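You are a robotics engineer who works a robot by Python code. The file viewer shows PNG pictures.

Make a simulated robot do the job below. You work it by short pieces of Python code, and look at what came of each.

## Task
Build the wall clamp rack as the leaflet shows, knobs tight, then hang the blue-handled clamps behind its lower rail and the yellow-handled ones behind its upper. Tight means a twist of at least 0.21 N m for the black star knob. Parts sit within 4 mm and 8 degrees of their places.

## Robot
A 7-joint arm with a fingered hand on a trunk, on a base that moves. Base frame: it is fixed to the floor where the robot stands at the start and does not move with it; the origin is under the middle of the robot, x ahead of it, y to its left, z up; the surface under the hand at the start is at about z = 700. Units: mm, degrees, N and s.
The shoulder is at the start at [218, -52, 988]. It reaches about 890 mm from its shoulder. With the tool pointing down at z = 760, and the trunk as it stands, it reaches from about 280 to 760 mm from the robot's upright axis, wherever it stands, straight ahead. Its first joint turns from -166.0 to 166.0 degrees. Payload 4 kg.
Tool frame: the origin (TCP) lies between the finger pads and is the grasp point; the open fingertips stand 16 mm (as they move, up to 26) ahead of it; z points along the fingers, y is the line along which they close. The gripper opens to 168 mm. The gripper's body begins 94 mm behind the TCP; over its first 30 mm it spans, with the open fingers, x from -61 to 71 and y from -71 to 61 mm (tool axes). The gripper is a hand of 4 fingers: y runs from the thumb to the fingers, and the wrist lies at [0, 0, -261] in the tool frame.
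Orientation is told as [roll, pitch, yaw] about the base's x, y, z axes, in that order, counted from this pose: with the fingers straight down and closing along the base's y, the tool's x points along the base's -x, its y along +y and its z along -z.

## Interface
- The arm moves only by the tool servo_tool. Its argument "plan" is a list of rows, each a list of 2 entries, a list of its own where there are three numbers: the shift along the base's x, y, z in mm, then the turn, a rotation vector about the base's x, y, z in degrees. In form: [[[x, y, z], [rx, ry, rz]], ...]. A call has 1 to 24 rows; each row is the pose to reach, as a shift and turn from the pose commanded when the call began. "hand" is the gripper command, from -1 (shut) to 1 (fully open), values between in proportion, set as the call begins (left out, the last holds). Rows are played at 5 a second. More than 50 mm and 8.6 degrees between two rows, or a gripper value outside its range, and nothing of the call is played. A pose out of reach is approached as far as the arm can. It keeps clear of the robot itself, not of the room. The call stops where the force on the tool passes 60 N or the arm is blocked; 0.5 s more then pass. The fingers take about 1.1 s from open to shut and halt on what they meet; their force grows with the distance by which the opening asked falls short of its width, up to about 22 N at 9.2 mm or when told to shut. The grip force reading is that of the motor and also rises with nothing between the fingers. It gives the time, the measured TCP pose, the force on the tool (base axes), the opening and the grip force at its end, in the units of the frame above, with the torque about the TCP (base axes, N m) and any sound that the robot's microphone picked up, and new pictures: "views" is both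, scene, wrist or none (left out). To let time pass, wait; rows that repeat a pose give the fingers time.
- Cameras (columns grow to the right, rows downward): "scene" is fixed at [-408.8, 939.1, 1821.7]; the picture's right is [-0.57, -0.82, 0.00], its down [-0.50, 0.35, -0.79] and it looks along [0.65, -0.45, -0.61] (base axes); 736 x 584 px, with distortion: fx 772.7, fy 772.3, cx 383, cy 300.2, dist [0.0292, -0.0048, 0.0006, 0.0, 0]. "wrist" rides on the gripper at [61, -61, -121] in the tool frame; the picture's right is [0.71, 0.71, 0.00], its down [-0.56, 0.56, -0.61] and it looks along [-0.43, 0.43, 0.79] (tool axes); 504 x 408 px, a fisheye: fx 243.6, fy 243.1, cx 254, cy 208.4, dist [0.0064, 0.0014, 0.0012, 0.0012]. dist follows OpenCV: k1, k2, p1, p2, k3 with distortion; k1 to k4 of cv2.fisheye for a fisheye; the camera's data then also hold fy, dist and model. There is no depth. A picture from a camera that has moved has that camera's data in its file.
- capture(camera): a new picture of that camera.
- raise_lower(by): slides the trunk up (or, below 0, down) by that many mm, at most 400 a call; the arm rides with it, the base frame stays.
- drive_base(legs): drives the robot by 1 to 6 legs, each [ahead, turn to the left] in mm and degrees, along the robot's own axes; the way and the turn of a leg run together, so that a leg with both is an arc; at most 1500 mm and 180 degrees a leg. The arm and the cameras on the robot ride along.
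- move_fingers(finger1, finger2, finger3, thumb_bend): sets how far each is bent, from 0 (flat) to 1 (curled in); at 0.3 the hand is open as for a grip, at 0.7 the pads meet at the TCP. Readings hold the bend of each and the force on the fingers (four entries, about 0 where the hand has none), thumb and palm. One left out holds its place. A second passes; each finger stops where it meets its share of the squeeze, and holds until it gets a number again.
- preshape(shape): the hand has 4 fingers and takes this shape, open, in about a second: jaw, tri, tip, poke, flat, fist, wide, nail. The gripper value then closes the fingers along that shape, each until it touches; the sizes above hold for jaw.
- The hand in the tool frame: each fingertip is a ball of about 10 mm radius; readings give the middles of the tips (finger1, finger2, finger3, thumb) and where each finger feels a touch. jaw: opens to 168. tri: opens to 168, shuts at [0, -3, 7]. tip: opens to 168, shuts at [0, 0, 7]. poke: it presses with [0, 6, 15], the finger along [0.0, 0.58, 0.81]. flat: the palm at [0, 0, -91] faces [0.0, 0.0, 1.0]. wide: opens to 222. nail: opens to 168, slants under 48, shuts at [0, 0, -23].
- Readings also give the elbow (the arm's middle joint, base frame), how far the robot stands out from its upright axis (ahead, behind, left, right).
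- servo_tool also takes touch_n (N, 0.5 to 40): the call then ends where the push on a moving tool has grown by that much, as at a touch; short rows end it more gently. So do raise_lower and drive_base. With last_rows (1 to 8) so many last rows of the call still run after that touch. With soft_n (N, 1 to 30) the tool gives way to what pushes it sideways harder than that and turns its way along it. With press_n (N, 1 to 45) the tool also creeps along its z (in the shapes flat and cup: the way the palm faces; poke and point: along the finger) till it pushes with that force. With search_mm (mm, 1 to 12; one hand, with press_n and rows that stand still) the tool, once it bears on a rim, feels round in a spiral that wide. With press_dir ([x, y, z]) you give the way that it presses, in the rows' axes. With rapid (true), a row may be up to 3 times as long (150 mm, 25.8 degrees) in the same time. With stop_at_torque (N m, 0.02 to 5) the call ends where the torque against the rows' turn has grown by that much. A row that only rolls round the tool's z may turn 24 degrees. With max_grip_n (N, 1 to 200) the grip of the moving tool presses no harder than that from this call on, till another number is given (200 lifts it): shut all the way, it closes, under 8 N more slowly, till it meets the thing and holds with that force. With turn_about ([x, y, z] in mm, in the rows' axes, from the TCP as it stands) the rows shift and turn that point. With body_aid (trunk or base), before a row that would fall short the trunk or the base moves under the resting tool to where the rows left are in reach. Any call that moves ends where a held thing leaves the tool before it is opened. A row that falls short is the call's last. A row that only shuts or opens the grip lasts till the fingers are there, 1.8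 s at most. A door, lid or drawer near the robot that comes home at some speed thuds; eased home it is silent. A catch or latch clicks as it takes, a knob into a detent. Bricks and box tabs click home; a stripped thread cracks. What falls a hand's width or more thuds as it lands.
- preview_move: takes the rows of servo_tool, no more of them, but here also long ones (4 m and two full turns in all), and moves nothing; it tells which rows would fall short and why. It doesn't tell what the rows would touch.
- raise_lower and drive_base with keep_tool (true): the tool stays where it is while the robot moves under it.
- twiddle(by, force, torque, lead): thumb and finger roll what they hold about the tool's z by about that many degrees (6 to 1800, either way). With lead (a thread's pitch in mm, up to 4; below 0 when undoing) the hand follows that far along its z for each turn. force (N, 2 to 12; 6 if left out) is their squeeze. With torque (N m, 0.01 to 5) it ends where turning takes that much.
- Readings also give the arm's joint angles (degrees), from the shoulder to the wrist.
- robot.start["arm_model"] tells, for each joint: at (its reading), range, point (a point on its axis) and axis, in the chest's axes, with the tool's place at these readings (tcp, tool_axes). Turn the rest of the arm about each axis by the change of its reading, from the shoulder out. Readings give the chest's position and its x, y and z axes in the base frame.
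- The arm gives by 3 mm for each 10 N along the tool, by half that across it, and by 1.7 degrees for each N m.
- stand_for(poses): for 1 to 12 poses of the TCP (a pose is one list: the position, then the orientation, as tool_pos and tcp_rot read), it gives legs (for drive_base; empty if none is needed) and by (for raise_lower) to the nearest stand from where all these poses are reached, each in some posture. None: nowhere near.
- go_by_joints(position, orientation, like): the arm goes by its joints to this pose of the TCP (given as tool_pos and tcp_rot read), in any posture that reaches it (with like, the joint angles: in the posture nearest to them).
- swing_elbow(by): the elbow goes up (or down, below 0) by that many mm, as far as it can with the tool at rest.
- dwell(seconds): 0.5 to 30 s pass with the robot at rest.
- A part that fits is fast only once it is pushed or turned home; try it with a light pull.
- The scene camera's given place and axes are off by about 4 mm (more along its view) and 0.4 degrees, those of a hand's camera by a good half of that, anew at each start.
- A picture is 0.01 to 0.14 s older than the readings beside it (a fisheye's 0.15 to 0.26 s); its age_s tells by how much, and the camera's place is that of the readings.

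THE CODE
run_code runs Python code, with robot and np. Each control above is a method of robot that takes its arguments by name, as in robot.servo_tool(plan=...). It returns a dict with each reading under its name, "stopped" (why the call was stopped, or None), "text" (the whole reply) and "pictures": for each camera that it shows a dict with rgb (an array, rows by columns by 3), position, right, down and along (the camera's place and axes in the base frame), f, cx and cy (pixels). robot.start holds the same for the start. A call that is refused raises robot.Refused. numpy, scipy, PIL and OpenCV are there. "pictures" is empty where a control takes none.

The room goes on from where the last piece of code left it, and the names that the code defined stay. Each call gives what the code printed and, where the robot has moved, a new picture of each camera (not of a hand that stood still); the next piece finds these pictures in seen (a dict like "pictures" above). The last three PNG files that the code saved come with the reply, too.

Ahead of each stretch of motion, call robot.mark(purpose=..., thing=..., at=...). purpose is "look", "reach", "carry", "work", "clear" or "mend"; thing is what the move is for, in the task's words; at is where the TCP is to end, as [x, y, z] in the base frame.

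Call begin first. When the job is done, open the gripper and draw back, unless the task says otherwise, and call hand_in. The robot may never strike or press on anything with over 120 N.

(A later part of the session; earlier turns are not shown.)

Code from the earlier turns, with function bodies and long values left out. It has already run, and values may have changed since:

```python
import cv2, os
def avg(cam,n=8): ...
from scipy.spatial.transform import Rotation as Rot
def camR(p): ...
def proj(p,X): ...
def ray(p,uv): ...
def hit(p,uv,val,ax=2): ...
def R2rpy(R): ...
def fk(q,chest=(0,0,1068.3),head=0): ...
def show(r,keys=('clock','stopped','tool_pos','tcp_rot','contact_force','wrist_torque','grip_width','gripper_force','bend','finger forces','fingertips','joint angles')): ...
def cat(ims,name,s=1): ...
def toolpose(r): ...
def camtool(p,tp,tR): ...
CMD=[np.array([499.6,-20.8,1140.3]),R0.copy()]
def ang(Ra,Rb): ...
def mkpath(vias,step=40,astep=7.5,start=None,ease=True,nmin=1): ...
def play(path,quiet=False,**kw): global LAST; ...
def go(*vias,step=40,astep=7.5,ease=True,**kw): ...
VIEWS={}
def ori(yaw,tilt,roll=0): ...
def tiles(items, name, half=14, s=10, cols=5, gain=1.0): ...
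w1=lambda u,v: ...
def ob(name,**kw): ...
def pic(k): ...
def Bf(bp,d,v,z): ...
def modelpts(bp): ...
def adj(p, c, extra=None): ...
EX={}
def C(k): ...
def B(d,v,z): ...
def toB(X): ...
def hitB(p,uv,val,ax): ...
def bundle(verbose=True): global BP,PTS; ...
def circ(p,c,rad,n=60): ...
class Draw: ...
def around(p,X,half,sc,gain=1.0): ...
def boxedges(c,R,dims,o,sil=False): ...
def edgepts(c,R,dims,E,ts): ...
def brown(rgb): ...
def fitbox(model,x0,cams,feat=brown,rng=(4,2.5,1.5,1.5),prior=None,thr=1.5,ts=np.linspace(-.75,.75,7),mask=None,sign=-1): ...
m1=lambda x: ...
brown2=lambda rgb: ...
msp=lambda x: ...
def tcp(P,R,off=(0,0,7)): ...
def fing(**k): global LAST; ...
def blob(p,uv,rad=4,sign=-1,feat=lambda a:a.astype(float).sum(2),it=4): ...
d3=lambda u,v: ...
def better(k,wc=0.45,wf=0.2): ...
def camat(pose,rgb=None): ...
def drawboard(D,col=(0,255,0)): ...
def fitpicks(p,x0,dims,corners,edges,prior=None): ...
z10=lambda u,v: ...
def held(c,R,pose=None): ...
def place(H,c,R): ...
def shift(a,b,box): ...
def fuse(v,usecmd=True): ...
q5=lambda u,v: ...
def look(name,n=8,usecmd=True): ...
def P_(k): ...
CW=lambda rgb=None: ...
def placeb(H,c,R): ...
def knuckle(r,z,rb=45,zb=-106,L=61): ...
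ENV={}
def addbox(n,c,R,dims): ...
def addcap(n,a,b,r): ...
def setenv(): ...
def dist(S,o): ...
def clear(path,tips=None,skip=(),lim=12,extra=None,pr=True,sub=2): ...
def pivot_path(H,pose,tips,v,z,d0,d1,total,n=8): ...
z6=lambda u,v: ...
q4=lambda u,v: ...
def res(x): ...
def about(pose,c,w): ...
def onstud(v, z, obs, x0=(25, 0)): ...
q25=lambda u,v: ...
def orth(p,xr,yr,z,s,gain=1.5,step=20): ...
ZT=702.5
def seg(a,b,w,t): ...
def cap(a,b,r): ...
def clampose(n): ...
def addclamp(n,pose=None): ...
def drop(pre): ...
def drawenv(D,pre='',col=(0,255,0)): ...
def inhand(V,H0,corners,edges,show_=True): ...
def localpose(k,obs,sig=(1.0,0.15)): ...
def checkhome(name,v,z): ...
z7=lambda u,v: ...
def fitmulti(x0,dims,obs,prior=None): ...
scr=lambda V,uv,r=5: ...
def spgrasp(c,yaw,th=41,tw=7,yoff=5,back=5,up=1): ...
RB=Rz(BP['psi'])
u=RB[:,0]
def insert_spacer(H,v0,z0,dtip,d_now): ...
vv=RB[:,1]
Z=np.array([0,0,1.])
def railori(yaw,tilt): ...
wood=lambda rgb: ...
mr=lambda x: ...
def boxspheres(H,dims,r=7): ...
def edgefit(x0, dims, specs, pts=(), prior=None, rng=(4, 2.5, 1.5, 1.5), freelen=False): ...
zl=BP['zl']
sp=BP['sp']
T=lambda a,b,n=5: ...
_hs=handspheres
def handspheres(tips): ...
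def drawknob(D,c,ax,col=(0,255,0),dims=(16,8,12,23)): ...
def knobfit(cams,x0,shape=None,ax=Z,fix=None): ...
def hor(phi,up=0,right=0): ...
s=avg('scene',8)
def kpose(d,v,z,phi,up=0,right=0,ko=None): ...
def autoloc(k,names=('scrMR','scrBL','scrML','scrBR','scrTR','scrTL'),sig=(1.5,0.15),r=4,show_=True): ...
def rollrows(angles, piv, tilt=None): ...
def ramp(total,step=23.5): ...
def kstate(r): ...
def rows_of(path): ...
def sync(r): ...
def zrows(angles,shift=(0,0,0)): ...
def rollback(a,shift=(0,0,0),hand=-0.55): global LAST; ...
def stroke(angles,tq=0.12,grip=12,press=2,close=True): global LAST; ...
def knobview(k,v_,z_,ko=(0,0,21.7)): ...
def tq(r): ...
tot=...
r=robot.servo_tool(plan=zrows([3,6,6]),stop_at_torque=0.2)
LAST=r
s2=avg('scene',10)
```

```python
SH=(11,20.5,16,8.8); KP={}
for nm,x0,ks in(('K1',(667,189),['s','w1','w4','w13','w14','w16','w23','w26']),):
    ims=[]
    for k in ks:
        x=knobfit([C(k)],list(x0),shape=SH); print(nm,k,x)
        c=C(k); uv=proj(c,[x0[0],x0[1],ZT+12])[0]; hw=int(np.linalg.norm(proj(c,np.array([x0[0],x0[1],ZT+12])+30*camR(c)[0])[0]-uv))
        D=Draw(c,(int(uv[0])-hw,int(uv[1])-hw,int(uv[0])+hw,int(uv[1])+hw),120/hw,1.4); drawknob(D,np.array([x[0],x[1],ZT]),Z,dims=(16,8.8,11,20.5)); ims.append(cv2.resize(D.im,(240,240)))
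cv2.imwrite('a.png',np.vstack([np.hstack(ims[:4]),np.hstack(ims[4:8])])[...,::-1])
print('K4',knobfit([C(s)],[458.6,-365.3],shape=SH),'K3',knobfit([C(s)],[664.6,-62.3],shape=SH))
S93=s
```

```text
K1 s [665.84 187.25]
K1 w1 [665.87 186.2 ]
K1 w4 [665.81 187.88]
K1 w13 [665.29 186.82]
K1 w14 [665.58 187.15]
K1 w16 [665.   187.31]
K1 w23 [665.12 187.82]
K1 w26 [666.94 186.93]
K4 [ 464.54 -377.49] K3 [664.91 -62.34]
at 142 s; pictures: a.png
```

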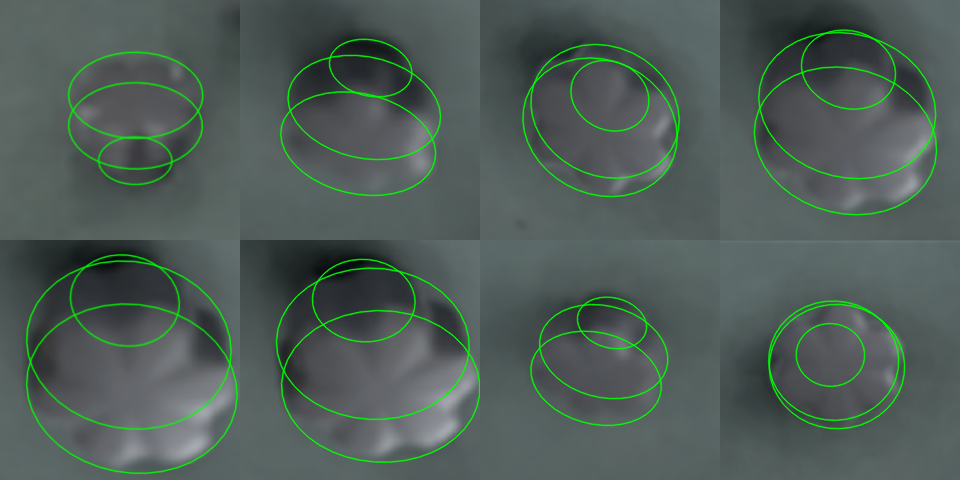

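```python
print(ENV['leaf'], toB(PTS['leafBR']))
E=[B(203,155,706),B(58,155,972)]
def edgepts(E,n=20): return [E[0]+(E[1]-E[0])*t for t in np.linspace(0,1,n)]
ims=[]
D=Draw(C(s2),(260,230,360,410),4,1.0); D.line(edgepts(E),(255,0,0)); ims.append(D.im)
for k in ['w35','w26','w23','w25']:
    c=C(k); uv=proj(c,edgepts(E)); print(k,uv[0],uv[-1])
    D=Draw(c,(0,0,504,408),720/408,1.0); D.line(edgepts(E),(255,0,0)); ims.append(D.im[:720])
cv2.imwrite('a.png',np.hstack([i[:719] for i in ims[:3]])[...,::-1]); cv2.imwrite('b.png',np.hstack([i[:719] for i in ims[3:]])[...,::-1])
Rn=CMD[1]; print('phi now',np.degrees(Rot.from_matrix(hor(0,4).T@Rn).as_rotvec()))
```

```text
('b', array([648.96, 582.35, 839.  ]), array([[ 0.48, -0.11, -0.87],
       [ 0.05,  0.99, -0.1 ],
       [ 0.88,  0.  ,  0.48]]), array([151.48, 209.  ,   2.  ])) [204.76 154.12 707.52]
w35 [178.69 424.96] [ 15.67 240.28]
w26 [459.19  28.75] [527.66 362.34]
w23 [351.86 143.42] [307.2  345.19]
w25 [353.6  290.42] [339.64 441.77]
phi now [ -0.37  -1.02 -91.56]
at 142 s; pictures: b.png
```

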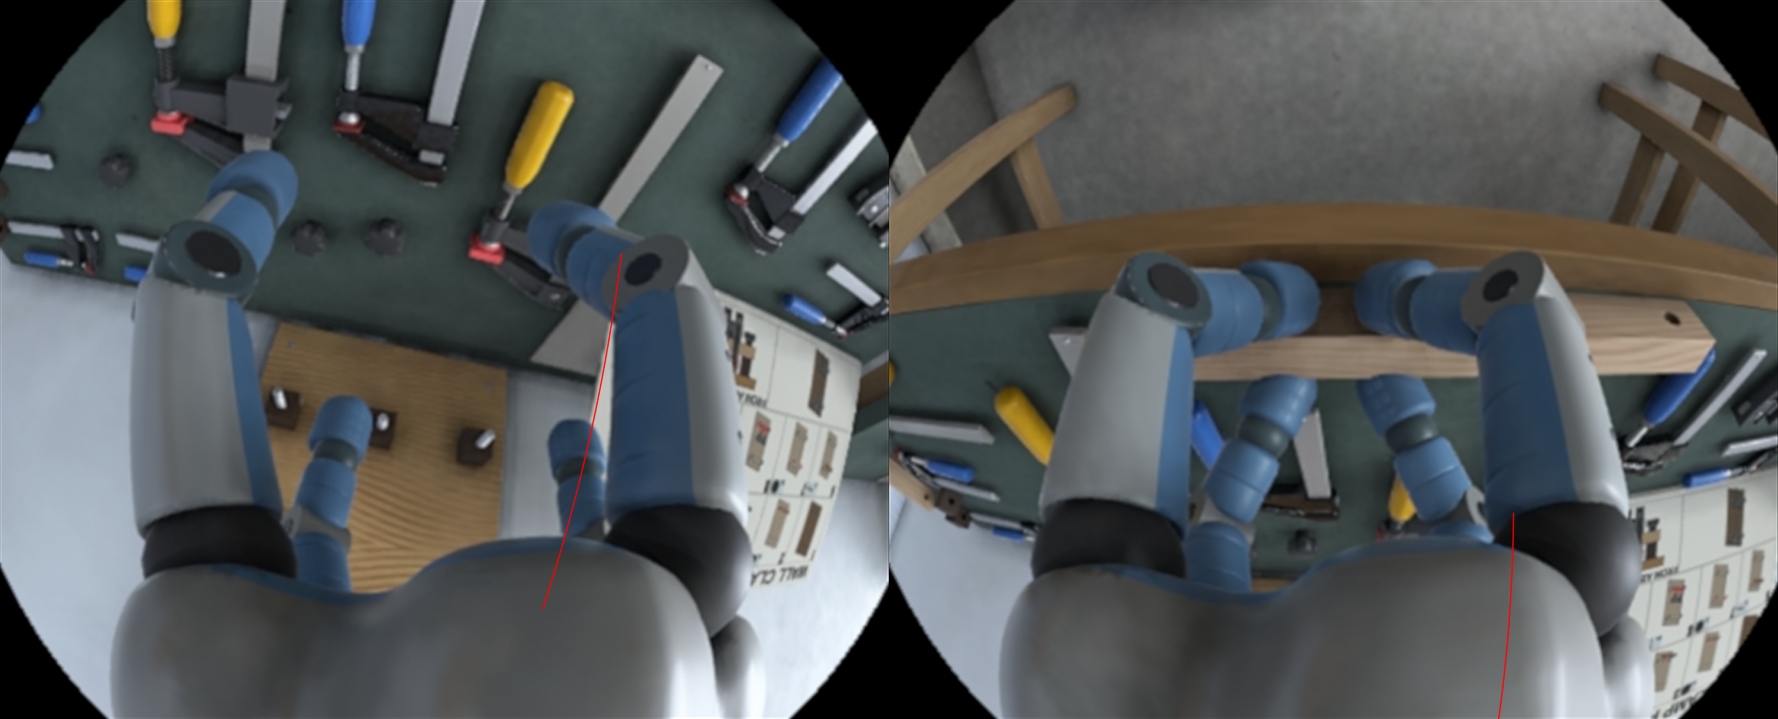

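View a.png

```text
The path a.png is not an absolute path, it should start with `/`. Maybe you meant /a.png?
```

```python
ims=[]
D=Draw(C(s2),(260,230,360,410),5,1.0); D.line(edgepts(E),(255,0,0)); D.save('c.png')
D=Draw(C('w35'),(0,220,120,408),5,1.0); D.line(edgepts(E),(255,0,0)); D.save('d.png')
def tipsr(r): return [[r,0,7],[0,r,7],[-r,0,7],[0,-r,7]]
_hs0=_hs
def handspheres(tips):
    S,N=_hs0(tips); S[-1,3]=42; i=N.index('cam'); S[i]=[64.5,-64.5,-128,16]; return S,N
for up,right in((0,0),(0,5),(4,4),(5,5),(5,6),(6,6)):
    for d_ in (61,52):
        for rr in (22,28):
            path=[tcp(B(d_+15,sp,zl),hor(ph,up,right),(0,0,6.7)) for ph in range(-68,293,4)]
            o=clear(path,tipsr(rr),skip=('K1','knob','stud'),lim=7,pr=False,sub=1)
            print(up,right,d_,rr,{k:(a,b,-68+4*c) for k,(a,b,c) in o.items()})
```

```text
0 0 61 22 {'leaf': (-3.1, 'f1p', 92), 'Y2boss': (-2.8, 'cam', 24), 'Y2arm': (-5.3, 'cam', 44), 'Y2screw': (3.5, 'cam', 24), 'Y2col': (-11.1, 'cam', 52), 'Y2bar': (-2.1, 'cam', 56)}
0 0 61 28 {'leaf': (-7.2, 'f1p', 92), 'Y2boss': (-2.8, 'cam', 24), 'Y2arm': (-5.3, 'cam', 44), 'Y2screw': (3.5, 'cam', 24), 'Y2col': (-11.1, 'cam', 52), 'Y2bar': (-2.1, 'cam', 56)}
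0 0 52 22 {'leaf': (-2.0, 'f2p', 4), 'RL': (4.7, 'f3t', 244), 'Y2boss': (-3.5, 'cam', 24), 'Y2arm': (-7.7, 'cam', 44), 'Y2screw': (4.0, 'cam', 24), 'Y2col': (-11.1, 'cam', 52), 'Y2bar': (-2.1, 'cam', 56), 'Y2pin': (6.9, 'cam', 68)}
0 0 52 28 {'leaf': (-5.5, 'f2p', 4), 'RL': (4.7, 'f1t', 288), 'Y2boss': (-3.5, 'cam', 24), 'Y2arm': (-7.7, 'cam', 44), 'Y2screw': (4.0, 'cam', 24), 'Y2col': (-11.1, 'cam', 52), 'Y2bar': (-2.1, 'cam', 56), 'Y2pin': (6.9, 'cam', 68)}
0 5 61 22 {'leaf': (1.0, 'f2k', 4), 'Y2boss': (-6.8, 'cam', 32), 'Y2arm': (-6.1, 'cam', 40), 'Y2screw': (-0.5, 'cam', 28), 'Y2col': (-8.6, 'cam', 60), 'Y2bar': (0.6, 'cam', 60)}
0 5 61 28 {'leaf': (-3.7, 'f2k', 4), 'Y2boss': (-6.8, 'cam', 32), 'Y2arm': (-6.1, 'cam', 40), 'Y2screw': (-0.5, 'cam', 28), 'Y2col': (-8.6, 'cam', 60), 'Y2bar': (0.6, 'cam', 60)}
0 5 52 22 {'leaf': (2.9, 'f3p', 276), 'RL': (2.8, 'f1t', 276), 'Y2boss': (-7.0, 'cam', 32), 'Y2pad': (6.2, 'cam', 28), 'Y2arm': (-7.7, 'cam', 44), 'Y2screw': (0.9, 'cam', 28), 'Y2col': (-8.6, 'cam', 60), 'Y2bar': (0.6, 'cam', 60)}
0 5 52 28 {'leaf': (-1.2, 'f1p', 96), 'RL': (2.3, 'f1t', 280), 'Y2boss': (-7.0, 'cam', 32), 'Y2pad': (6.2, 'cam', 28), 'Y2arm': (-7.7, 'cam', 44), 'Y2screw': (0.9, 'cam', 28), 'Y2col': (-8.6, 'cam', 60), 'Y2bar': (0.6, 'cam', 60)}
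4 4 61 22 {'leaf': (-0.1, 'f4k', 184), 'Y2boss': (4.5, 'cam', 32), 'Y2arm': (5.5, 'cam', 40), 'Y2col': (-0.0, 'cam', 56)}
4 4 61 28 {'leaf': (-4.8, 'f2k', 4), 'Y2boss': (4.5, 'cam', 32), 'Y2arm': (5.5, 'cam', 40), 'Y2col': (-0.0, 'cam', 56)}
4 4 52 22 {'leaf': (1.6, 'f2p', 4), 'RL': (2.5, 'f4t', -40), 'Y2boss': (2.8, 'cam', 32), 'Y2arm': (2.1, 'cam', 44), 'Y2col': (-0.1, 'cam', 56)}
4 4 52 28 {'leaf': (-2.5, 'f2p', 4), 'RL': (2.0, 'f4t', -32), 'Y2boss': (2.8, 'cam', 32), 'Y2arm': (2.1, 'cam', 44), 'Y2col': (-0.1, 'cam', 56)}
5 5 61 22 {'leaf': (0.7, 'f2k', 4), 'Y2boss': (6.7, 'cam', 32), 'Y2col': (3.2, 'cam', 56)}
5 5 61 28 {'leaf': (-3.9, 'f3k', 272), 'Y2boss': (6.7, 'cam', 32), 'Y2col': (3.2, 'cam', 56)}
5 5 52 22 {'leaf': (2.5, 'f4p', 184), 'RL': (2.0, 'f4t', -40), 'Y2boss': (4.8, 'cam', 32), 'Y2arm': (4.8, 'cam', 44), 'Y2col': (3.0, 'cam', 56)}
5 5 52 28 {'leaf': (-1.7, 'f2k', 12), 'RL': (1.4, 'f1t', 240), 'Y2boss': (4.8, 'cam', 32), 'Y2arm': (4.8, 'cam', 44), 'Y2col': (3.0, 'cam', 56)}
5 6 61 22 {'leaf': (1.6, 'f2k', 4), 'Y2boss': (6.3, 'cam', 36), 'Y2col': (3.8, 'cam', 60)}
5 6 61 28 {'leaf': (-2.9, 'f3k', 272), 'Y2boss': (6.3, 'cam', 36), 'Y2col': (3.8, 'cam', 60)}
5 6 52 22 {'leaf': (3.5, 'f4p', 184), 'RL': (1.7, 'f4t', -40), 'Y2boss': (4.3, 'cam', 36), 'Y2arm': (4.7, 'cam', 44), 'Y2col': (3.6, 'cam', 60)}
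5 6 52 28 {'leaf': (-1.1, 'f3k', 280), 'RL': (1.0, 'f1t', 240), 'Y2boss': (4.3, 'cam', 36), 'Y2arm': (4.7, 'cam', 44), 'Y2col': (3.6, 'cam', 60)}
6 6 61 22 {'leaf': (1.6, 'f3k', 272), 'Y2col': (6.4, 'cam', 60)}
6 6 61 28 {'leaf': (-3.0, 'f2k', 0), 'Y2col': (6.4, 'cam', 60)}
6 6 52 22 {'leaf': (3.4, 'f2p', 4), 'RL': (1.5, 'f1t', 232), 'Y2boss': (6.7, 'cam', 36), 'Y2col': (6.1, 'cam', 60)}
6 6 52 28 {'leaf': (-1.2, 'f3k', 280), 'RL': (0.7, 'f4t', -32), 'Y2boss': (6.7, 'cam', 36), 'Y2col': (6.1, 'cam', 60)}
at 142 s; pictures: c.png, d.png
```

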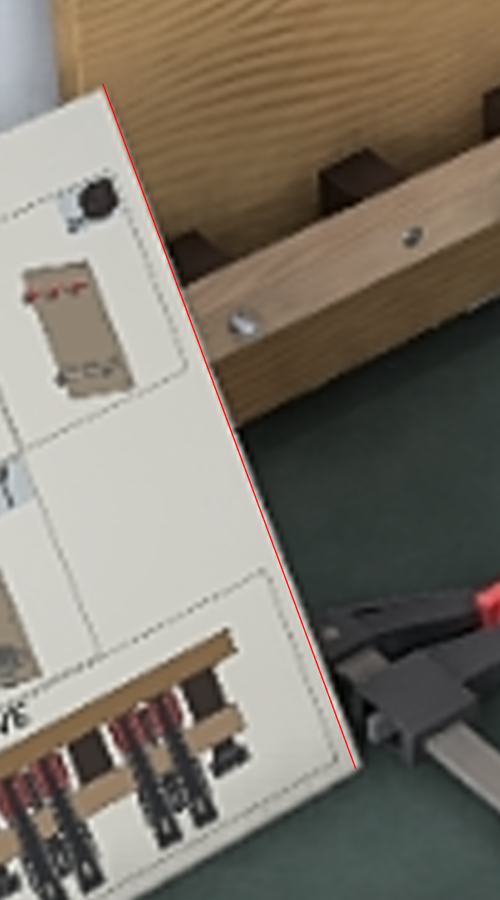

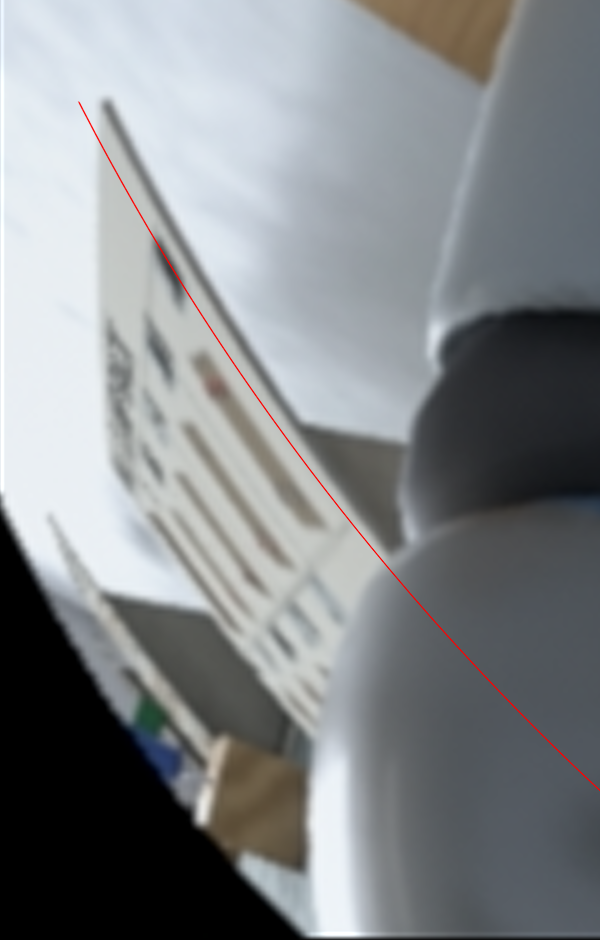

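```python
addcap('NLR',B(66,-sp,zl),B(67,-sp,zl),16.5)
K1=np.array([665.7,187.2,ZT])
def kgrasp(K,phi,h=0): return tcp(K+Z*(16.0+h),hor(phi,90))
p0,Ra=CMD[0].copy(),CMD[1].copy()
pA=[(p0-Ra[:,2]*22,Ra),tcp(B(125,-72,815),hor(250,32)),tcp(B(152,-40,778),hor(215,72)),kgrasp(K1,195,28),kgrasp(K1,195,0)]
pathA=mkpath(pA,step=35,astep=8.2); print(len(pathA)); clear(pathA,tipsr(30),lim=12)
print(robot.preview_move(plan=rows_of(pathA))['text'][:300])
KO=np.array([0,0,23.0])
pB=[kgrasp(K1,195,25),tcp(B(150,5,790),hor(170,58),KO),tcp(B(112,62,818),hor(130,18,6),KO),tcp(B(84,sp-3,zl),hor(114,2,4),KO),tcp(B(70,sp,zl),hor(114,0,3.5),KO)]
pathB=mkpath(pB,step=35,astep=8.2,start=kgrasp(K1,195)); print(len(pathB)); clear(pathB,tipsr(22),skip=('K1',),lim=12,extra=np.array([[0,0,15,9]]))
for ph in range(100,170,8): print(ph,clear([tcp(B(60,sp,zl),hor(ph,0,3.5),KO)],tipsr(22),skip=('K1','stud'),lim=8,pr=False))
for ph in range(70,100,4): print(ph,clear([tcp(B(d_,sp,zl),hor(ph,0,6.5),KO) for d_ in(60,52)],tipsr(27),skip=('K1','stud','RL'),lim=12,pr=False,sub=1))
```

```text
17
clear {'NLR': (6.7, 'f1t', 0), 'K1': (1.9, 'f4t', 16), 'table': (6.5, 'f1t', 16)}
every row is in reach
fingertips at the last pose, as now bent (base frame): [[688.0, 185.0, 720.0], [664.0, 166.0, 720.0], [647.0, 191.0, 720.0], [671.0, 209.0, 719.0]]
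17
clear {'studLL': (6.8, 'held', 16), 'leaf': (7.2, 'f1k', 16)}
100 {'leaf': (1.0, 'f1k', 0)}
108 {'leaf': (2.7, 'f1k', 0)}
116 {'leaf': (5.5, 'f1k', 0)}
124 {}
132 {}
140 {}
148 {}
156 {'leaf': (7.6, 'f4p', 0)}
164 {'leaf': (4.7, 'f4p', 0)}
70 {'leaf': (6.6, 'f1p', 0), 'Y2bar': (4.8, 'cam', 1), 'Y2col': (-3.2, 'cam', 1), 'Y2arm': (3.7, 'cam', 1)}
74 {'leaf': (5.0, 'f1p', 0), 'Y2bar': (7.7, 'cam', 1), 'Y2col': (-0.3, 'cam', 1), 'Y2arm': (9.3, 'cam', 1)}
78 {'leaf': (3.7, 'f1k', 0), 'Y2bar': (11.0, 'cam', 1), 'Y2col': (3.0, 'cam', 1)}
82 {'leaf': (2.1, 'f1k', 0), 'Y2col': (6.6, 'cam', 0)}
86 {'leaf': (1.0, 'f1k', 0), 'Y2col': (10.6, 'cam', 0)}
90 {'leaf': (0.4, 'f1k', 0)}
94 {'leaf': (0.3, 'f1k', 0)}
98 {'leaf': (0.7, 'f1k', 0)}
at 142 s; pictures: scene, wrist
```

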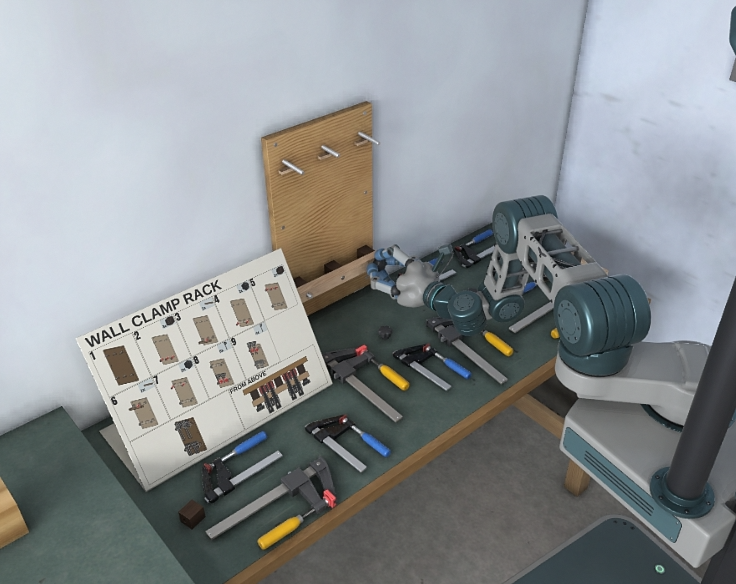

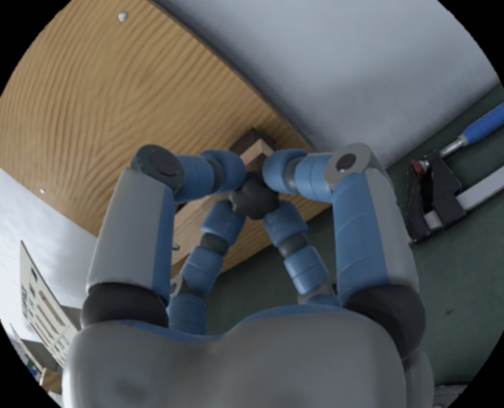

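```python
robot.mark(purpose='reach',thing='second black star knob',at=list(map(float,pathA[-1][0])))
r=play([(CMD[0].copy(),CMD[1].copy())]+pathA+[pathA[-1]],hand=-0.45)
p=look('w36',8); ct=CW(p['rgb']); D=Draw(ct,(205,125,305,245),8,2.0); k=np.array([0,0,23.]); col=(0,255,0)
D.ring(k-[0,0,20.5],Z,14.5,col); D.ring(k-[0,0,18.5],Z,16,col); D.ring(k-[0,0,11],Z,16,(255,0,0)); D.ring(k,Z,8.8,(255,255,0)); D.save('a.png')
```

```text
clock=148.0; stopped=None; tool_pos=[667.9, 188.7, 726.5]; tcp_rot=[0.0, -0.3, 170.8]; contact_force=[-1.1, 0.0, 0.0]; wrist_torque=[-0.01, 0.0, 0.0]; grip_width=46.5; gripper_force=0.0; bend=[0.59, 0.59, 0.59, 0.59]; finger forces=[0.0, 0.0, 0.1, 0.0, 0.0, 0.0]; fingertips=[[32.4, -0.4, 6.5], [-0.1, 32.5, 6.0], [-33.3, 0.2, 7.9], [0.3, -33.0, 6.2]]; joint angles=[-31.6, 19.5, 61.4, 72.8, -0.2, 46.0, 111.4]
  err [2.2 1.5 1. ] [ 0.05  0.3  -0.72]
at 148 s; pictures: scene, wrist, a.png
```

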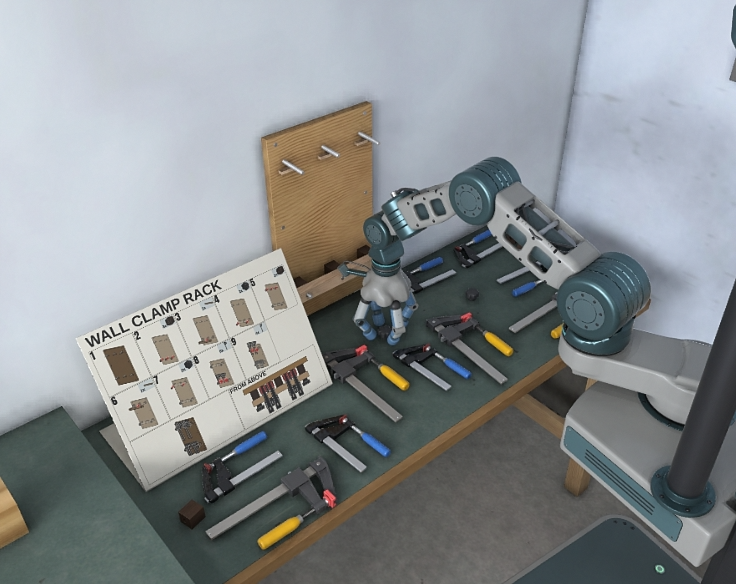

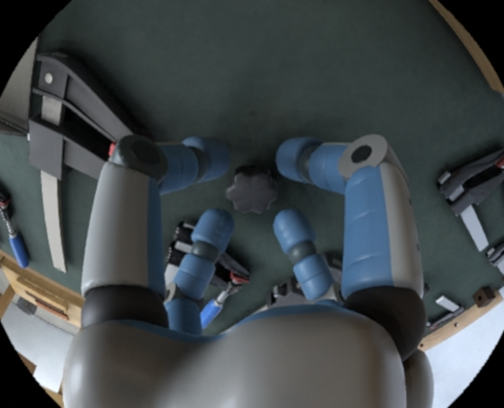

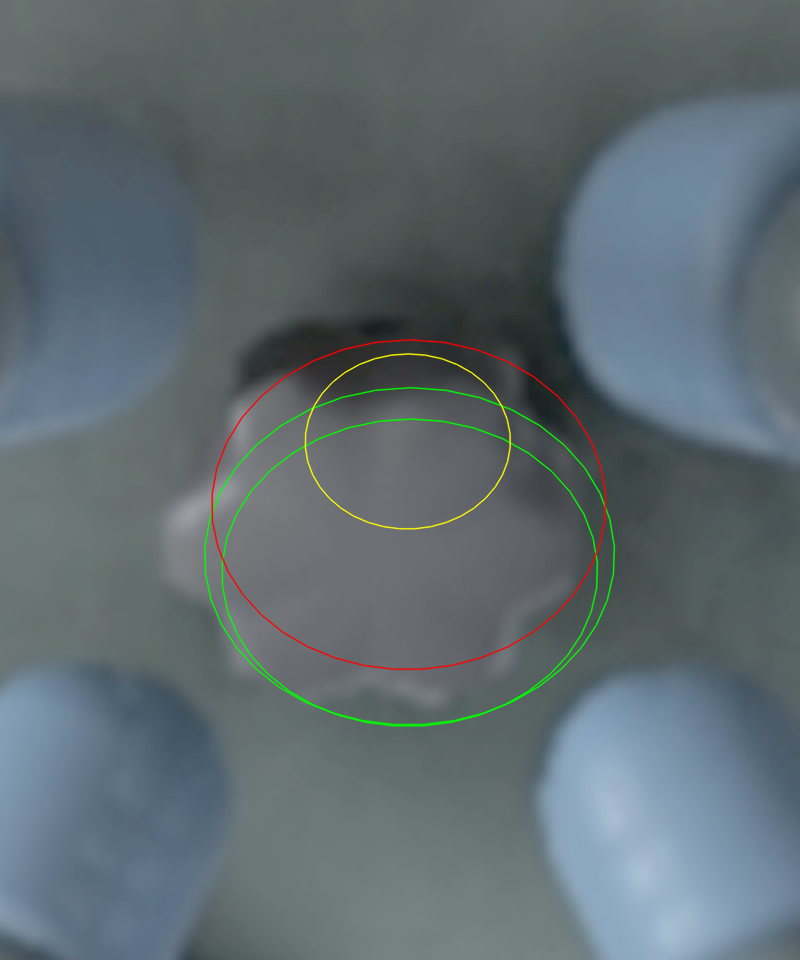

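```python
g=(CMD[0]+[-.6,2.6,-.8],CMD[1].copy())
r=play([g,g,g],hand=-1,max_grip_n=12)
ok=min(r['finger forces'][:3])>5
if ok:
    drop('K1'); BIAS=np.array([1.5,-1.5,0.3])
    pB=[(g[0]+Z*25,g[1]),tcp(B(150,5,790),hor(172,58),KO),tcp(B(112,60,818),hor(135,18,6),KO),kpose(84,sp-3,zl,120,2,4),kpose(71,sp,zl,120,0,3.5)]
    pathB=mkpath(pB,step=35,astep=8.2); clear(pathB,lim=12)
    robot.mark(purpose='carry',thing='second black star knob to lower left stud',at=list(map(float,pathB[-1][0])))
    r=play(pathB+[pathB[-1]]*2)
    p=look('w37',12); D=Draw(C('w37'),(0,0,504,408),2.5,1.3); drawboard(D); D.save('b.png'); knobview('w37',sp,zl,KO)
```

```text
clock=149.0; stopped=None; tool_pos=[666.3, 190.0, 725.8]; tcp_rot=[0.0, -0.3, 170.8]; contact_force=[0.0, -0.3, 1.6]; wrist_torque=[0.01, 0.0, -0.02]; grip_width=21.8; gripper_force=3.9; bend=[0.63, 0.63, 0.64, 0.65]; finger forces=[2.1, 0.9, 2.2, 0.1, 2.0, 0.0]; fingertips=[[23.3, 0.4, 7.6], [-0.2, 24.0, 6.8], [-22.4, 0.3, 7.9], [0.1, -21.4, 7.2]]; joint angles=[-31.7, 19.3, 61.4, 72.7, -0.2, 46.0, 111.7]
  err [1.2 0.2 1.1] [ 0.05  0.3  -0.72]
at 149 s; pictures: scene, wrist
```

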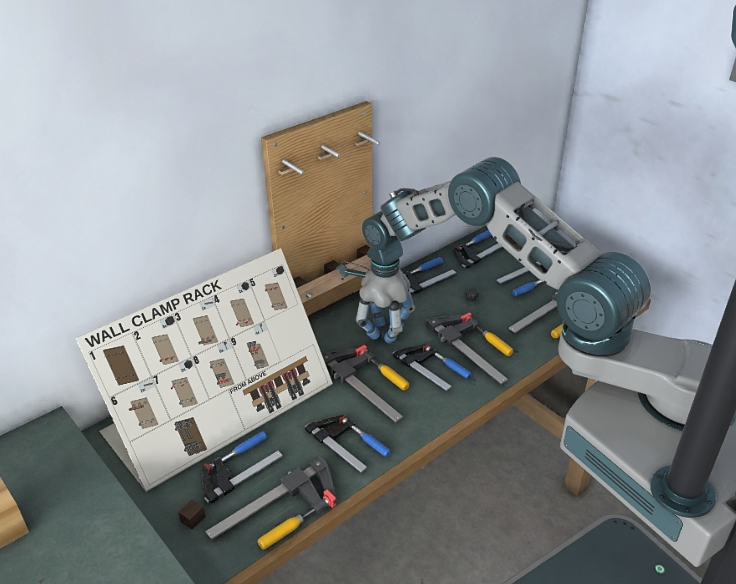

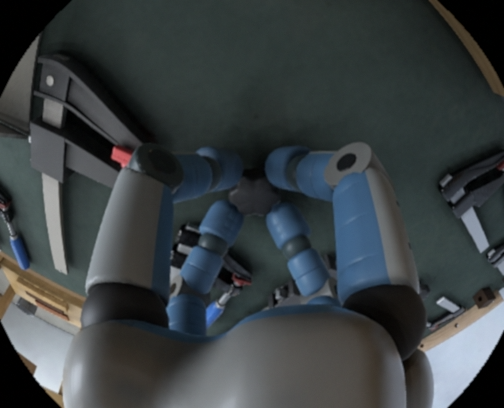

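```python
r=play([g,g]); ok=min(r['finger forces'][:3])>5
if ok:
    drop('K1'); BIAS=np.array([1.5,-1.5,0.3])
    pB=[(g[0]+Z*25,g[1]),tcp(B(150,5,790),hor(172,58),KO),tcp(B(112,60,818),hor(135,18,6),KO),kpose(84,sp-3,zl,120,2,4),kpose(71,sp,zl,120,0,3.5)]
    pathB=mkpath(pB,step=35,astep=8.2); clear(pathB,lim=12)
    robot.mark(purpose='carry',thing='second black star knob to lower left stud',at=list(map(float,pathB[-1][0])))
    r=play(pathB+[pathB[-1]]*2)
    p=look('w37',12); D=Draw(C('w37'),(0,0,504,408),2.5,1.3); drawboard(D); D.save('b.png'); knobview('w37',sp,zl,KO)
```

```text
clock=149.5; stopped=None; tool_pos=[666.4, 190.4, 724.9]; tcp_rot=[0.0, -0.3, 170.8]; contact_force=[-0.1, -0.1, 0.0]; wrist_torque=[0.02, -0.03, 0.01]; grip_width=24.1; gripper_force=12.1; bend=[0.64, 0.64, 0.65, 0.64]; finger forces=[11.6, 9.8, 11.9, 0.0, 10.6, 0.1]; fingertips=[[20.8, -0.1, 7.5], [-0.5, 22.8, 5.7], [-20.7, -0.2, 6.3], [0.2, -20.0, 5.4]]; joint angles=[-31.7, 19.4, 61.5, 72.7, -0.2, 46.0, 111.7]
  err [1.3 0.6 0.2] [ 0.05  0.3  -0.72]
clear {'leaf': (10.7, 'f1d', 16)}
clock=153.5; stopped=None; tool_pos=[715.3, 319.8, 822.9]; tcp_rot=[89.7, 30.5, -80.5]; contact_force=[0.4, -0.2, -0.7]; wrist_torque=[0.01, 0.02, 0.02]; grip_width=24.4; gripper_force=12.0; bend=[0.65, 0.64, 0.65, 0.64]; finger forces=[13.2, 11.0, 12.6, 0.1, 10.7, 0.0]; fingertips=[[20.1, -0.1, 6.2], [-0.6, 22.2, 6.3], [-20.7, -0.2, 6.3], [0.2, -20.0, 5.4]]; joint angles=[-73.8, 46.4, 82.7, 82.6, 51.0, -66.9, 79.3]
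  err [0.81 0.79 1.74] [ 0.45  0.34 -0.37]
at 154 s; pictures: scene, wrist, b.png, a.png
```

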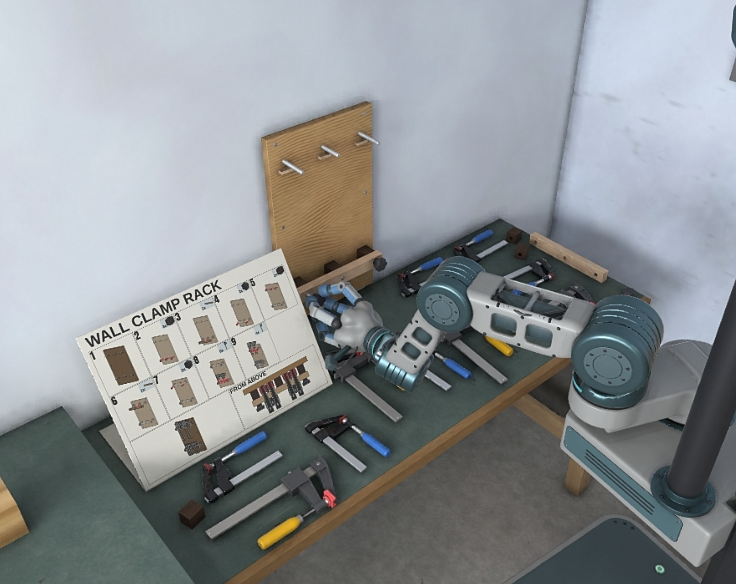

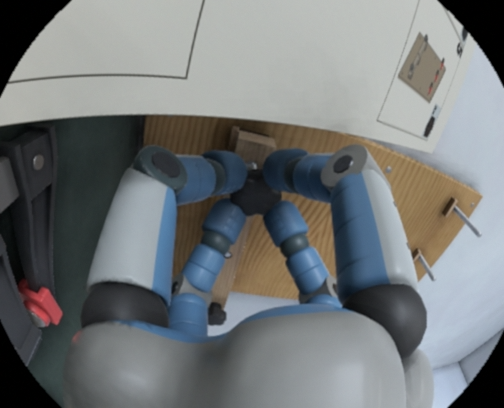

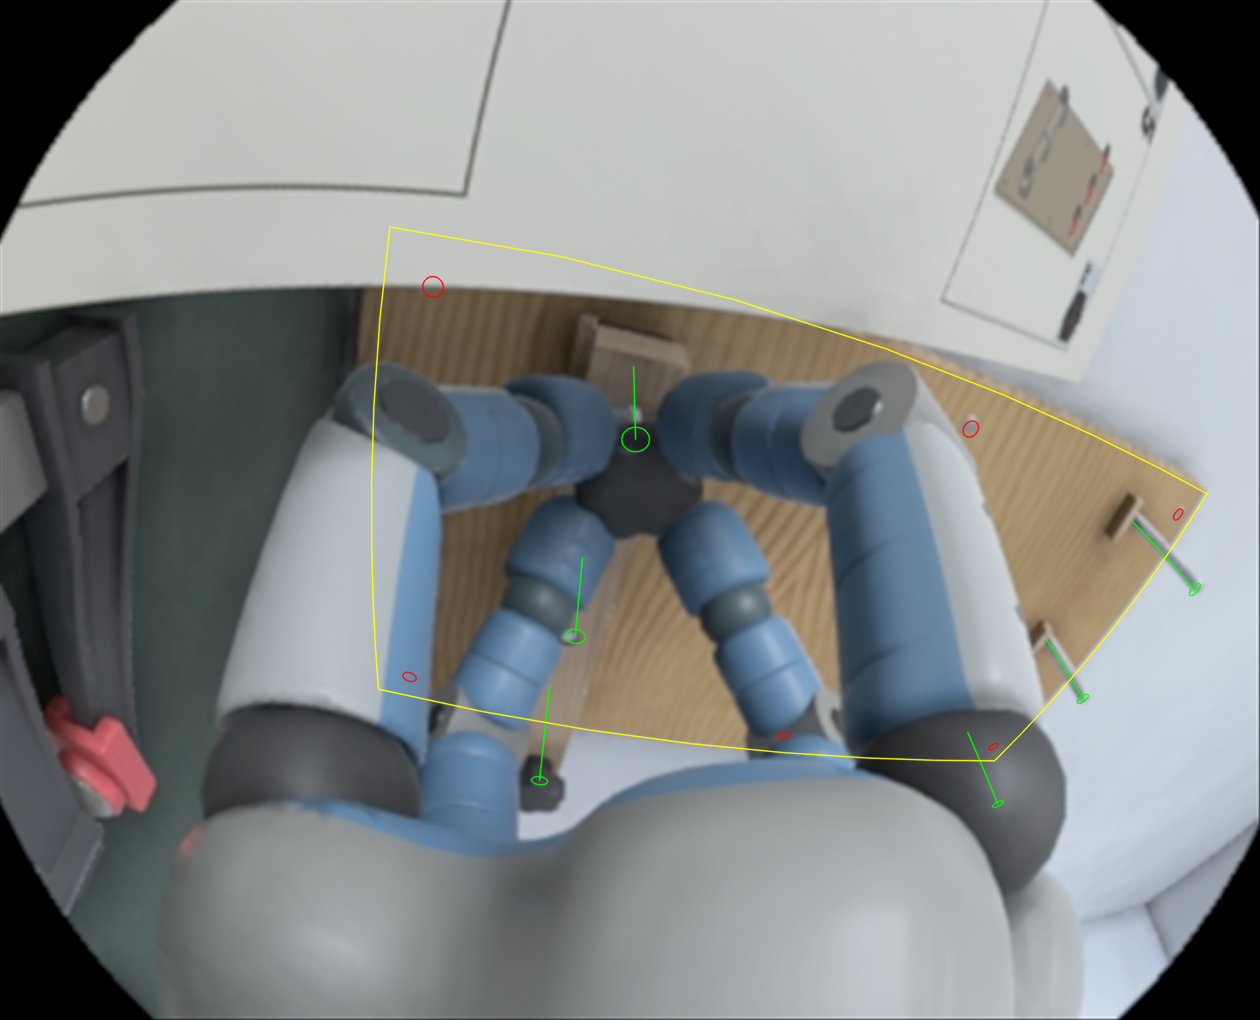

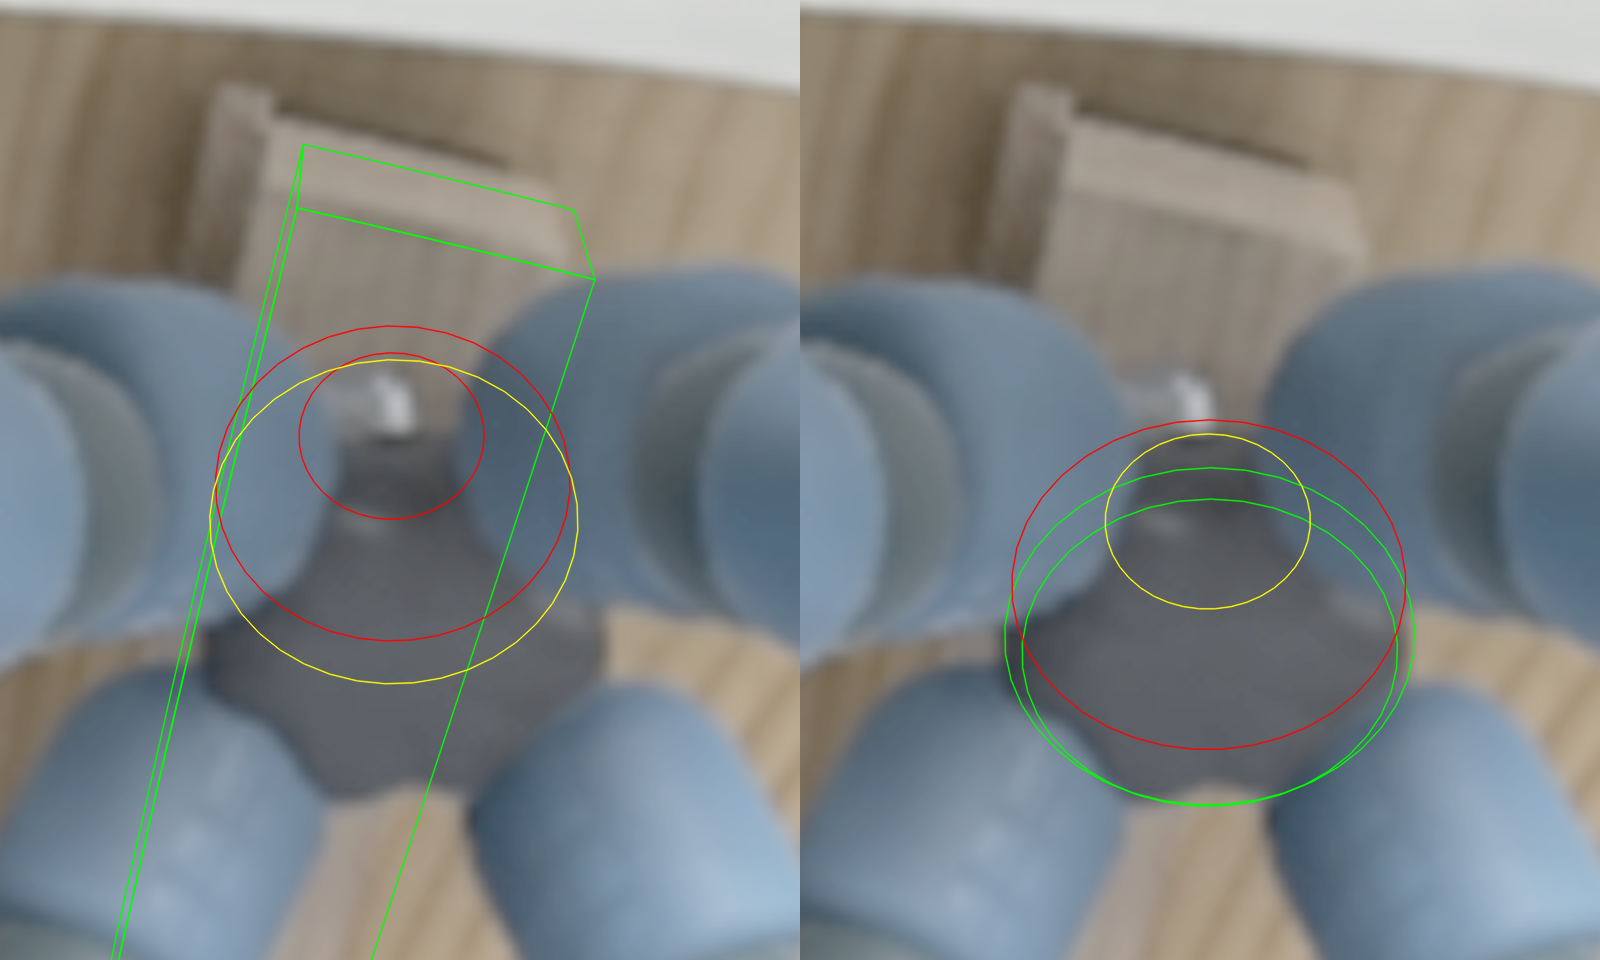

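```python
print(LAST["joints allow a turn about the tool's z of"], LAST['elbow'])
c=C('w37'); ims=[]
for n in ['scrML','scrTL','tUL','tUM','tLM']:
    uv=proj(c,PTS[n])[0]; print(n,uv)
    D=Draw(c,(int(uv[0])-12,int(uv[1])-12,int(uv[0])+12,int(uv[1])+12),12,1.3); D.ball(PTS[n],1.0); ims.append(D.im)
cv2.imwrite('a.png',np.hstack(ims)[...,::-1])
D=Draw(c,(235,150,275,190),24,2.2); D.ring(B(52,sp,zl),u,4,(255,0,0)); D.ring(B(60,sp,zl),u,4,(255,255,0)); D.save('b.png')
for a in (120,160,200,240): print(a,robot.preview_move(plan=zrows(ramp(a)))['text'][:200])
```

```text
[130.0, -280.0] [341.3, 281.3, 1063.5]
scrML [388.14 171.44]
scrTL [471.05 205.62]
tUL [477.78 235.62]
tUM [432.93 279.33]
tLM [229.95 254.4 ]
120 every row is in reach
fingertips at the last pose, as now bent (base frame): [[725.0, 303.0, 832.0], [724.0, 310.0, 802.0], [720.0, 339.0, 811.0], [720.0, 330.0, 839.0]]
160 would fall short: row 7, 8 (row 7: joint 7 at its end (1 is at the shoulder); short by 0.0 mm and 10.0 degrees; another posture of the arm reaches the last pose; with body_aid the robot looks for a pl
200 would fall short: row 7, 8, 9, 10 (row 7: joint 7 at its end (1 is at the shoulder); short by 0.0 mm and 6.0 degrees; another posture of the arm reaches the last pose; with body_aid the robot looks fo
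240 would fall short: row 7, 8, 9, 10, 11, 12 (row 7: joint 7 at its end (1 is at the shoulder); short by 0.0 mm and 5.0 degrees; another posture of the arm reaches the last pose; with body_aid the robot
at 154 s; pictures: scene, wrist, a.png, b.png
```

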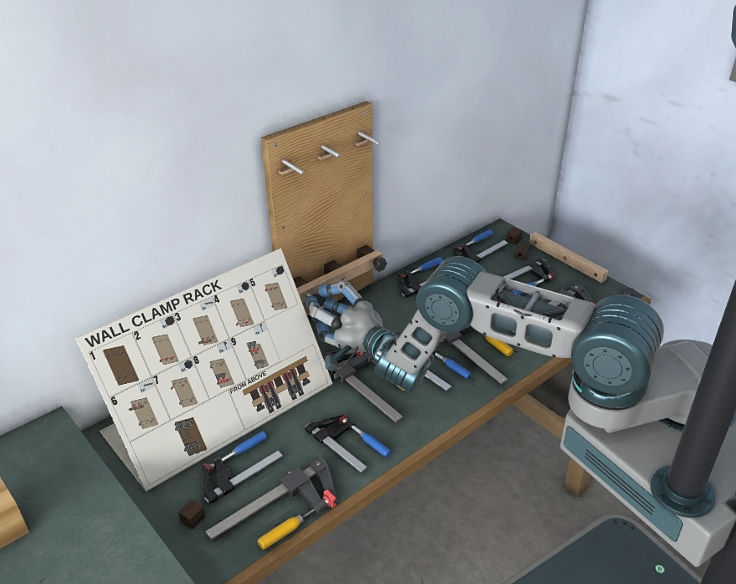

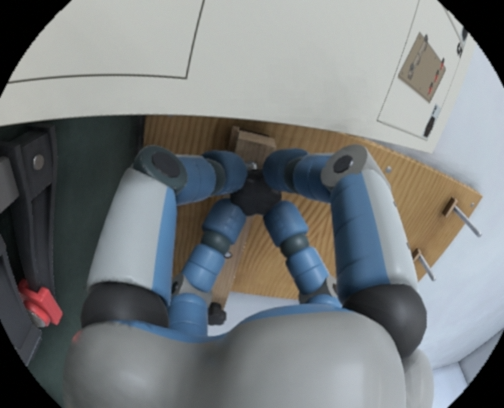

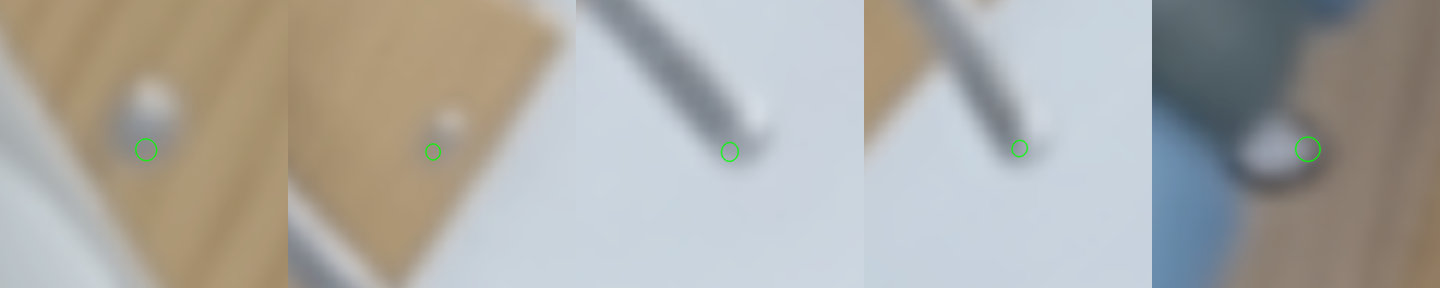

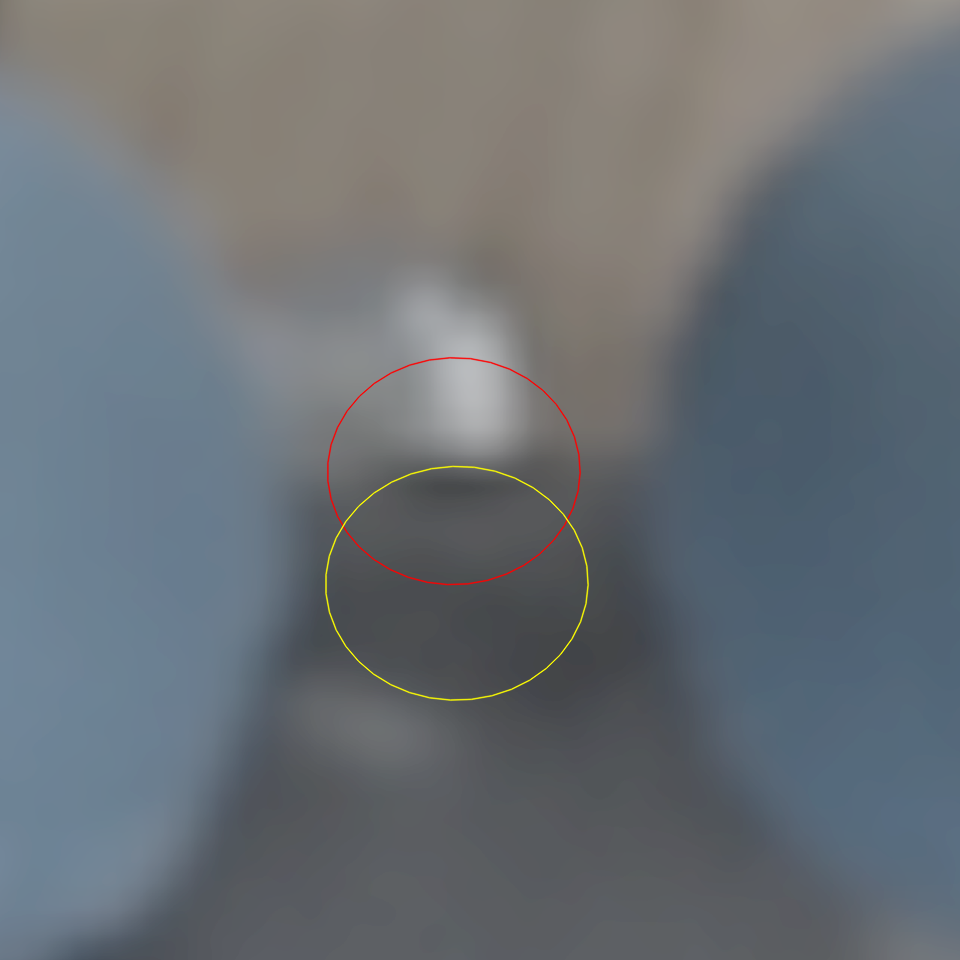

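```python
PTS['rLL']=B(52,sp,zl)
tp=localpose('w37',{'scrML':(388.17,169.0),'scrTL':(471.9,203.9),'tLM':(227.9,254.5),'rLL':(251.4,165.9)},sig=(2.0,0.3))
KO=np.array([-0.3,-0.2,22.7])
print('real-cmd',RB.T@(tp[0]-CMD[0]),np.degrees(Rot.from_matrix(tp[1]@CMD[1].T).as_rotvec()),'mouth',toB(tp[0]+tp[1]@KO))
c=C('w37'); D=Draw(c,(0,0,504,408),2.0,1.2); D.line(edgepts(E),(255,0,0)); drawboard(D); D.save('a.png')
# leaflet edge from this view
for uv in((100,116.5),(150,114.5),(250,118),(350,134),(432,152.5)):
    o,d=c['position'],ray(c,uv); n=np.cross(E[1]-E[0],vv); t=np.dot(E[0]-o,n)/np.dot(np.ravel(d),n); print(toB(o+t*np.ravel(d)))
```

```text
local [ 2.77 -3.79  2.24  0.1  -0.19  0.28] [ 0.34  0.04  0.01 -0.13 -0.38 -1.62  0.2   1.45]
real-cmd [ 2.89 -3.49  3.75] [0.46 0.07 0.  ] mouth [ 69.72  92.66 824.59]
[167.68 150.89 770.8 ]
[161.86 151.19 781.46]
[148.54 151.89 805.91]
[125.62 151.95 847.96]
[ 69.22 154.09 951.42]
at 154 s; pictures: a.png
```

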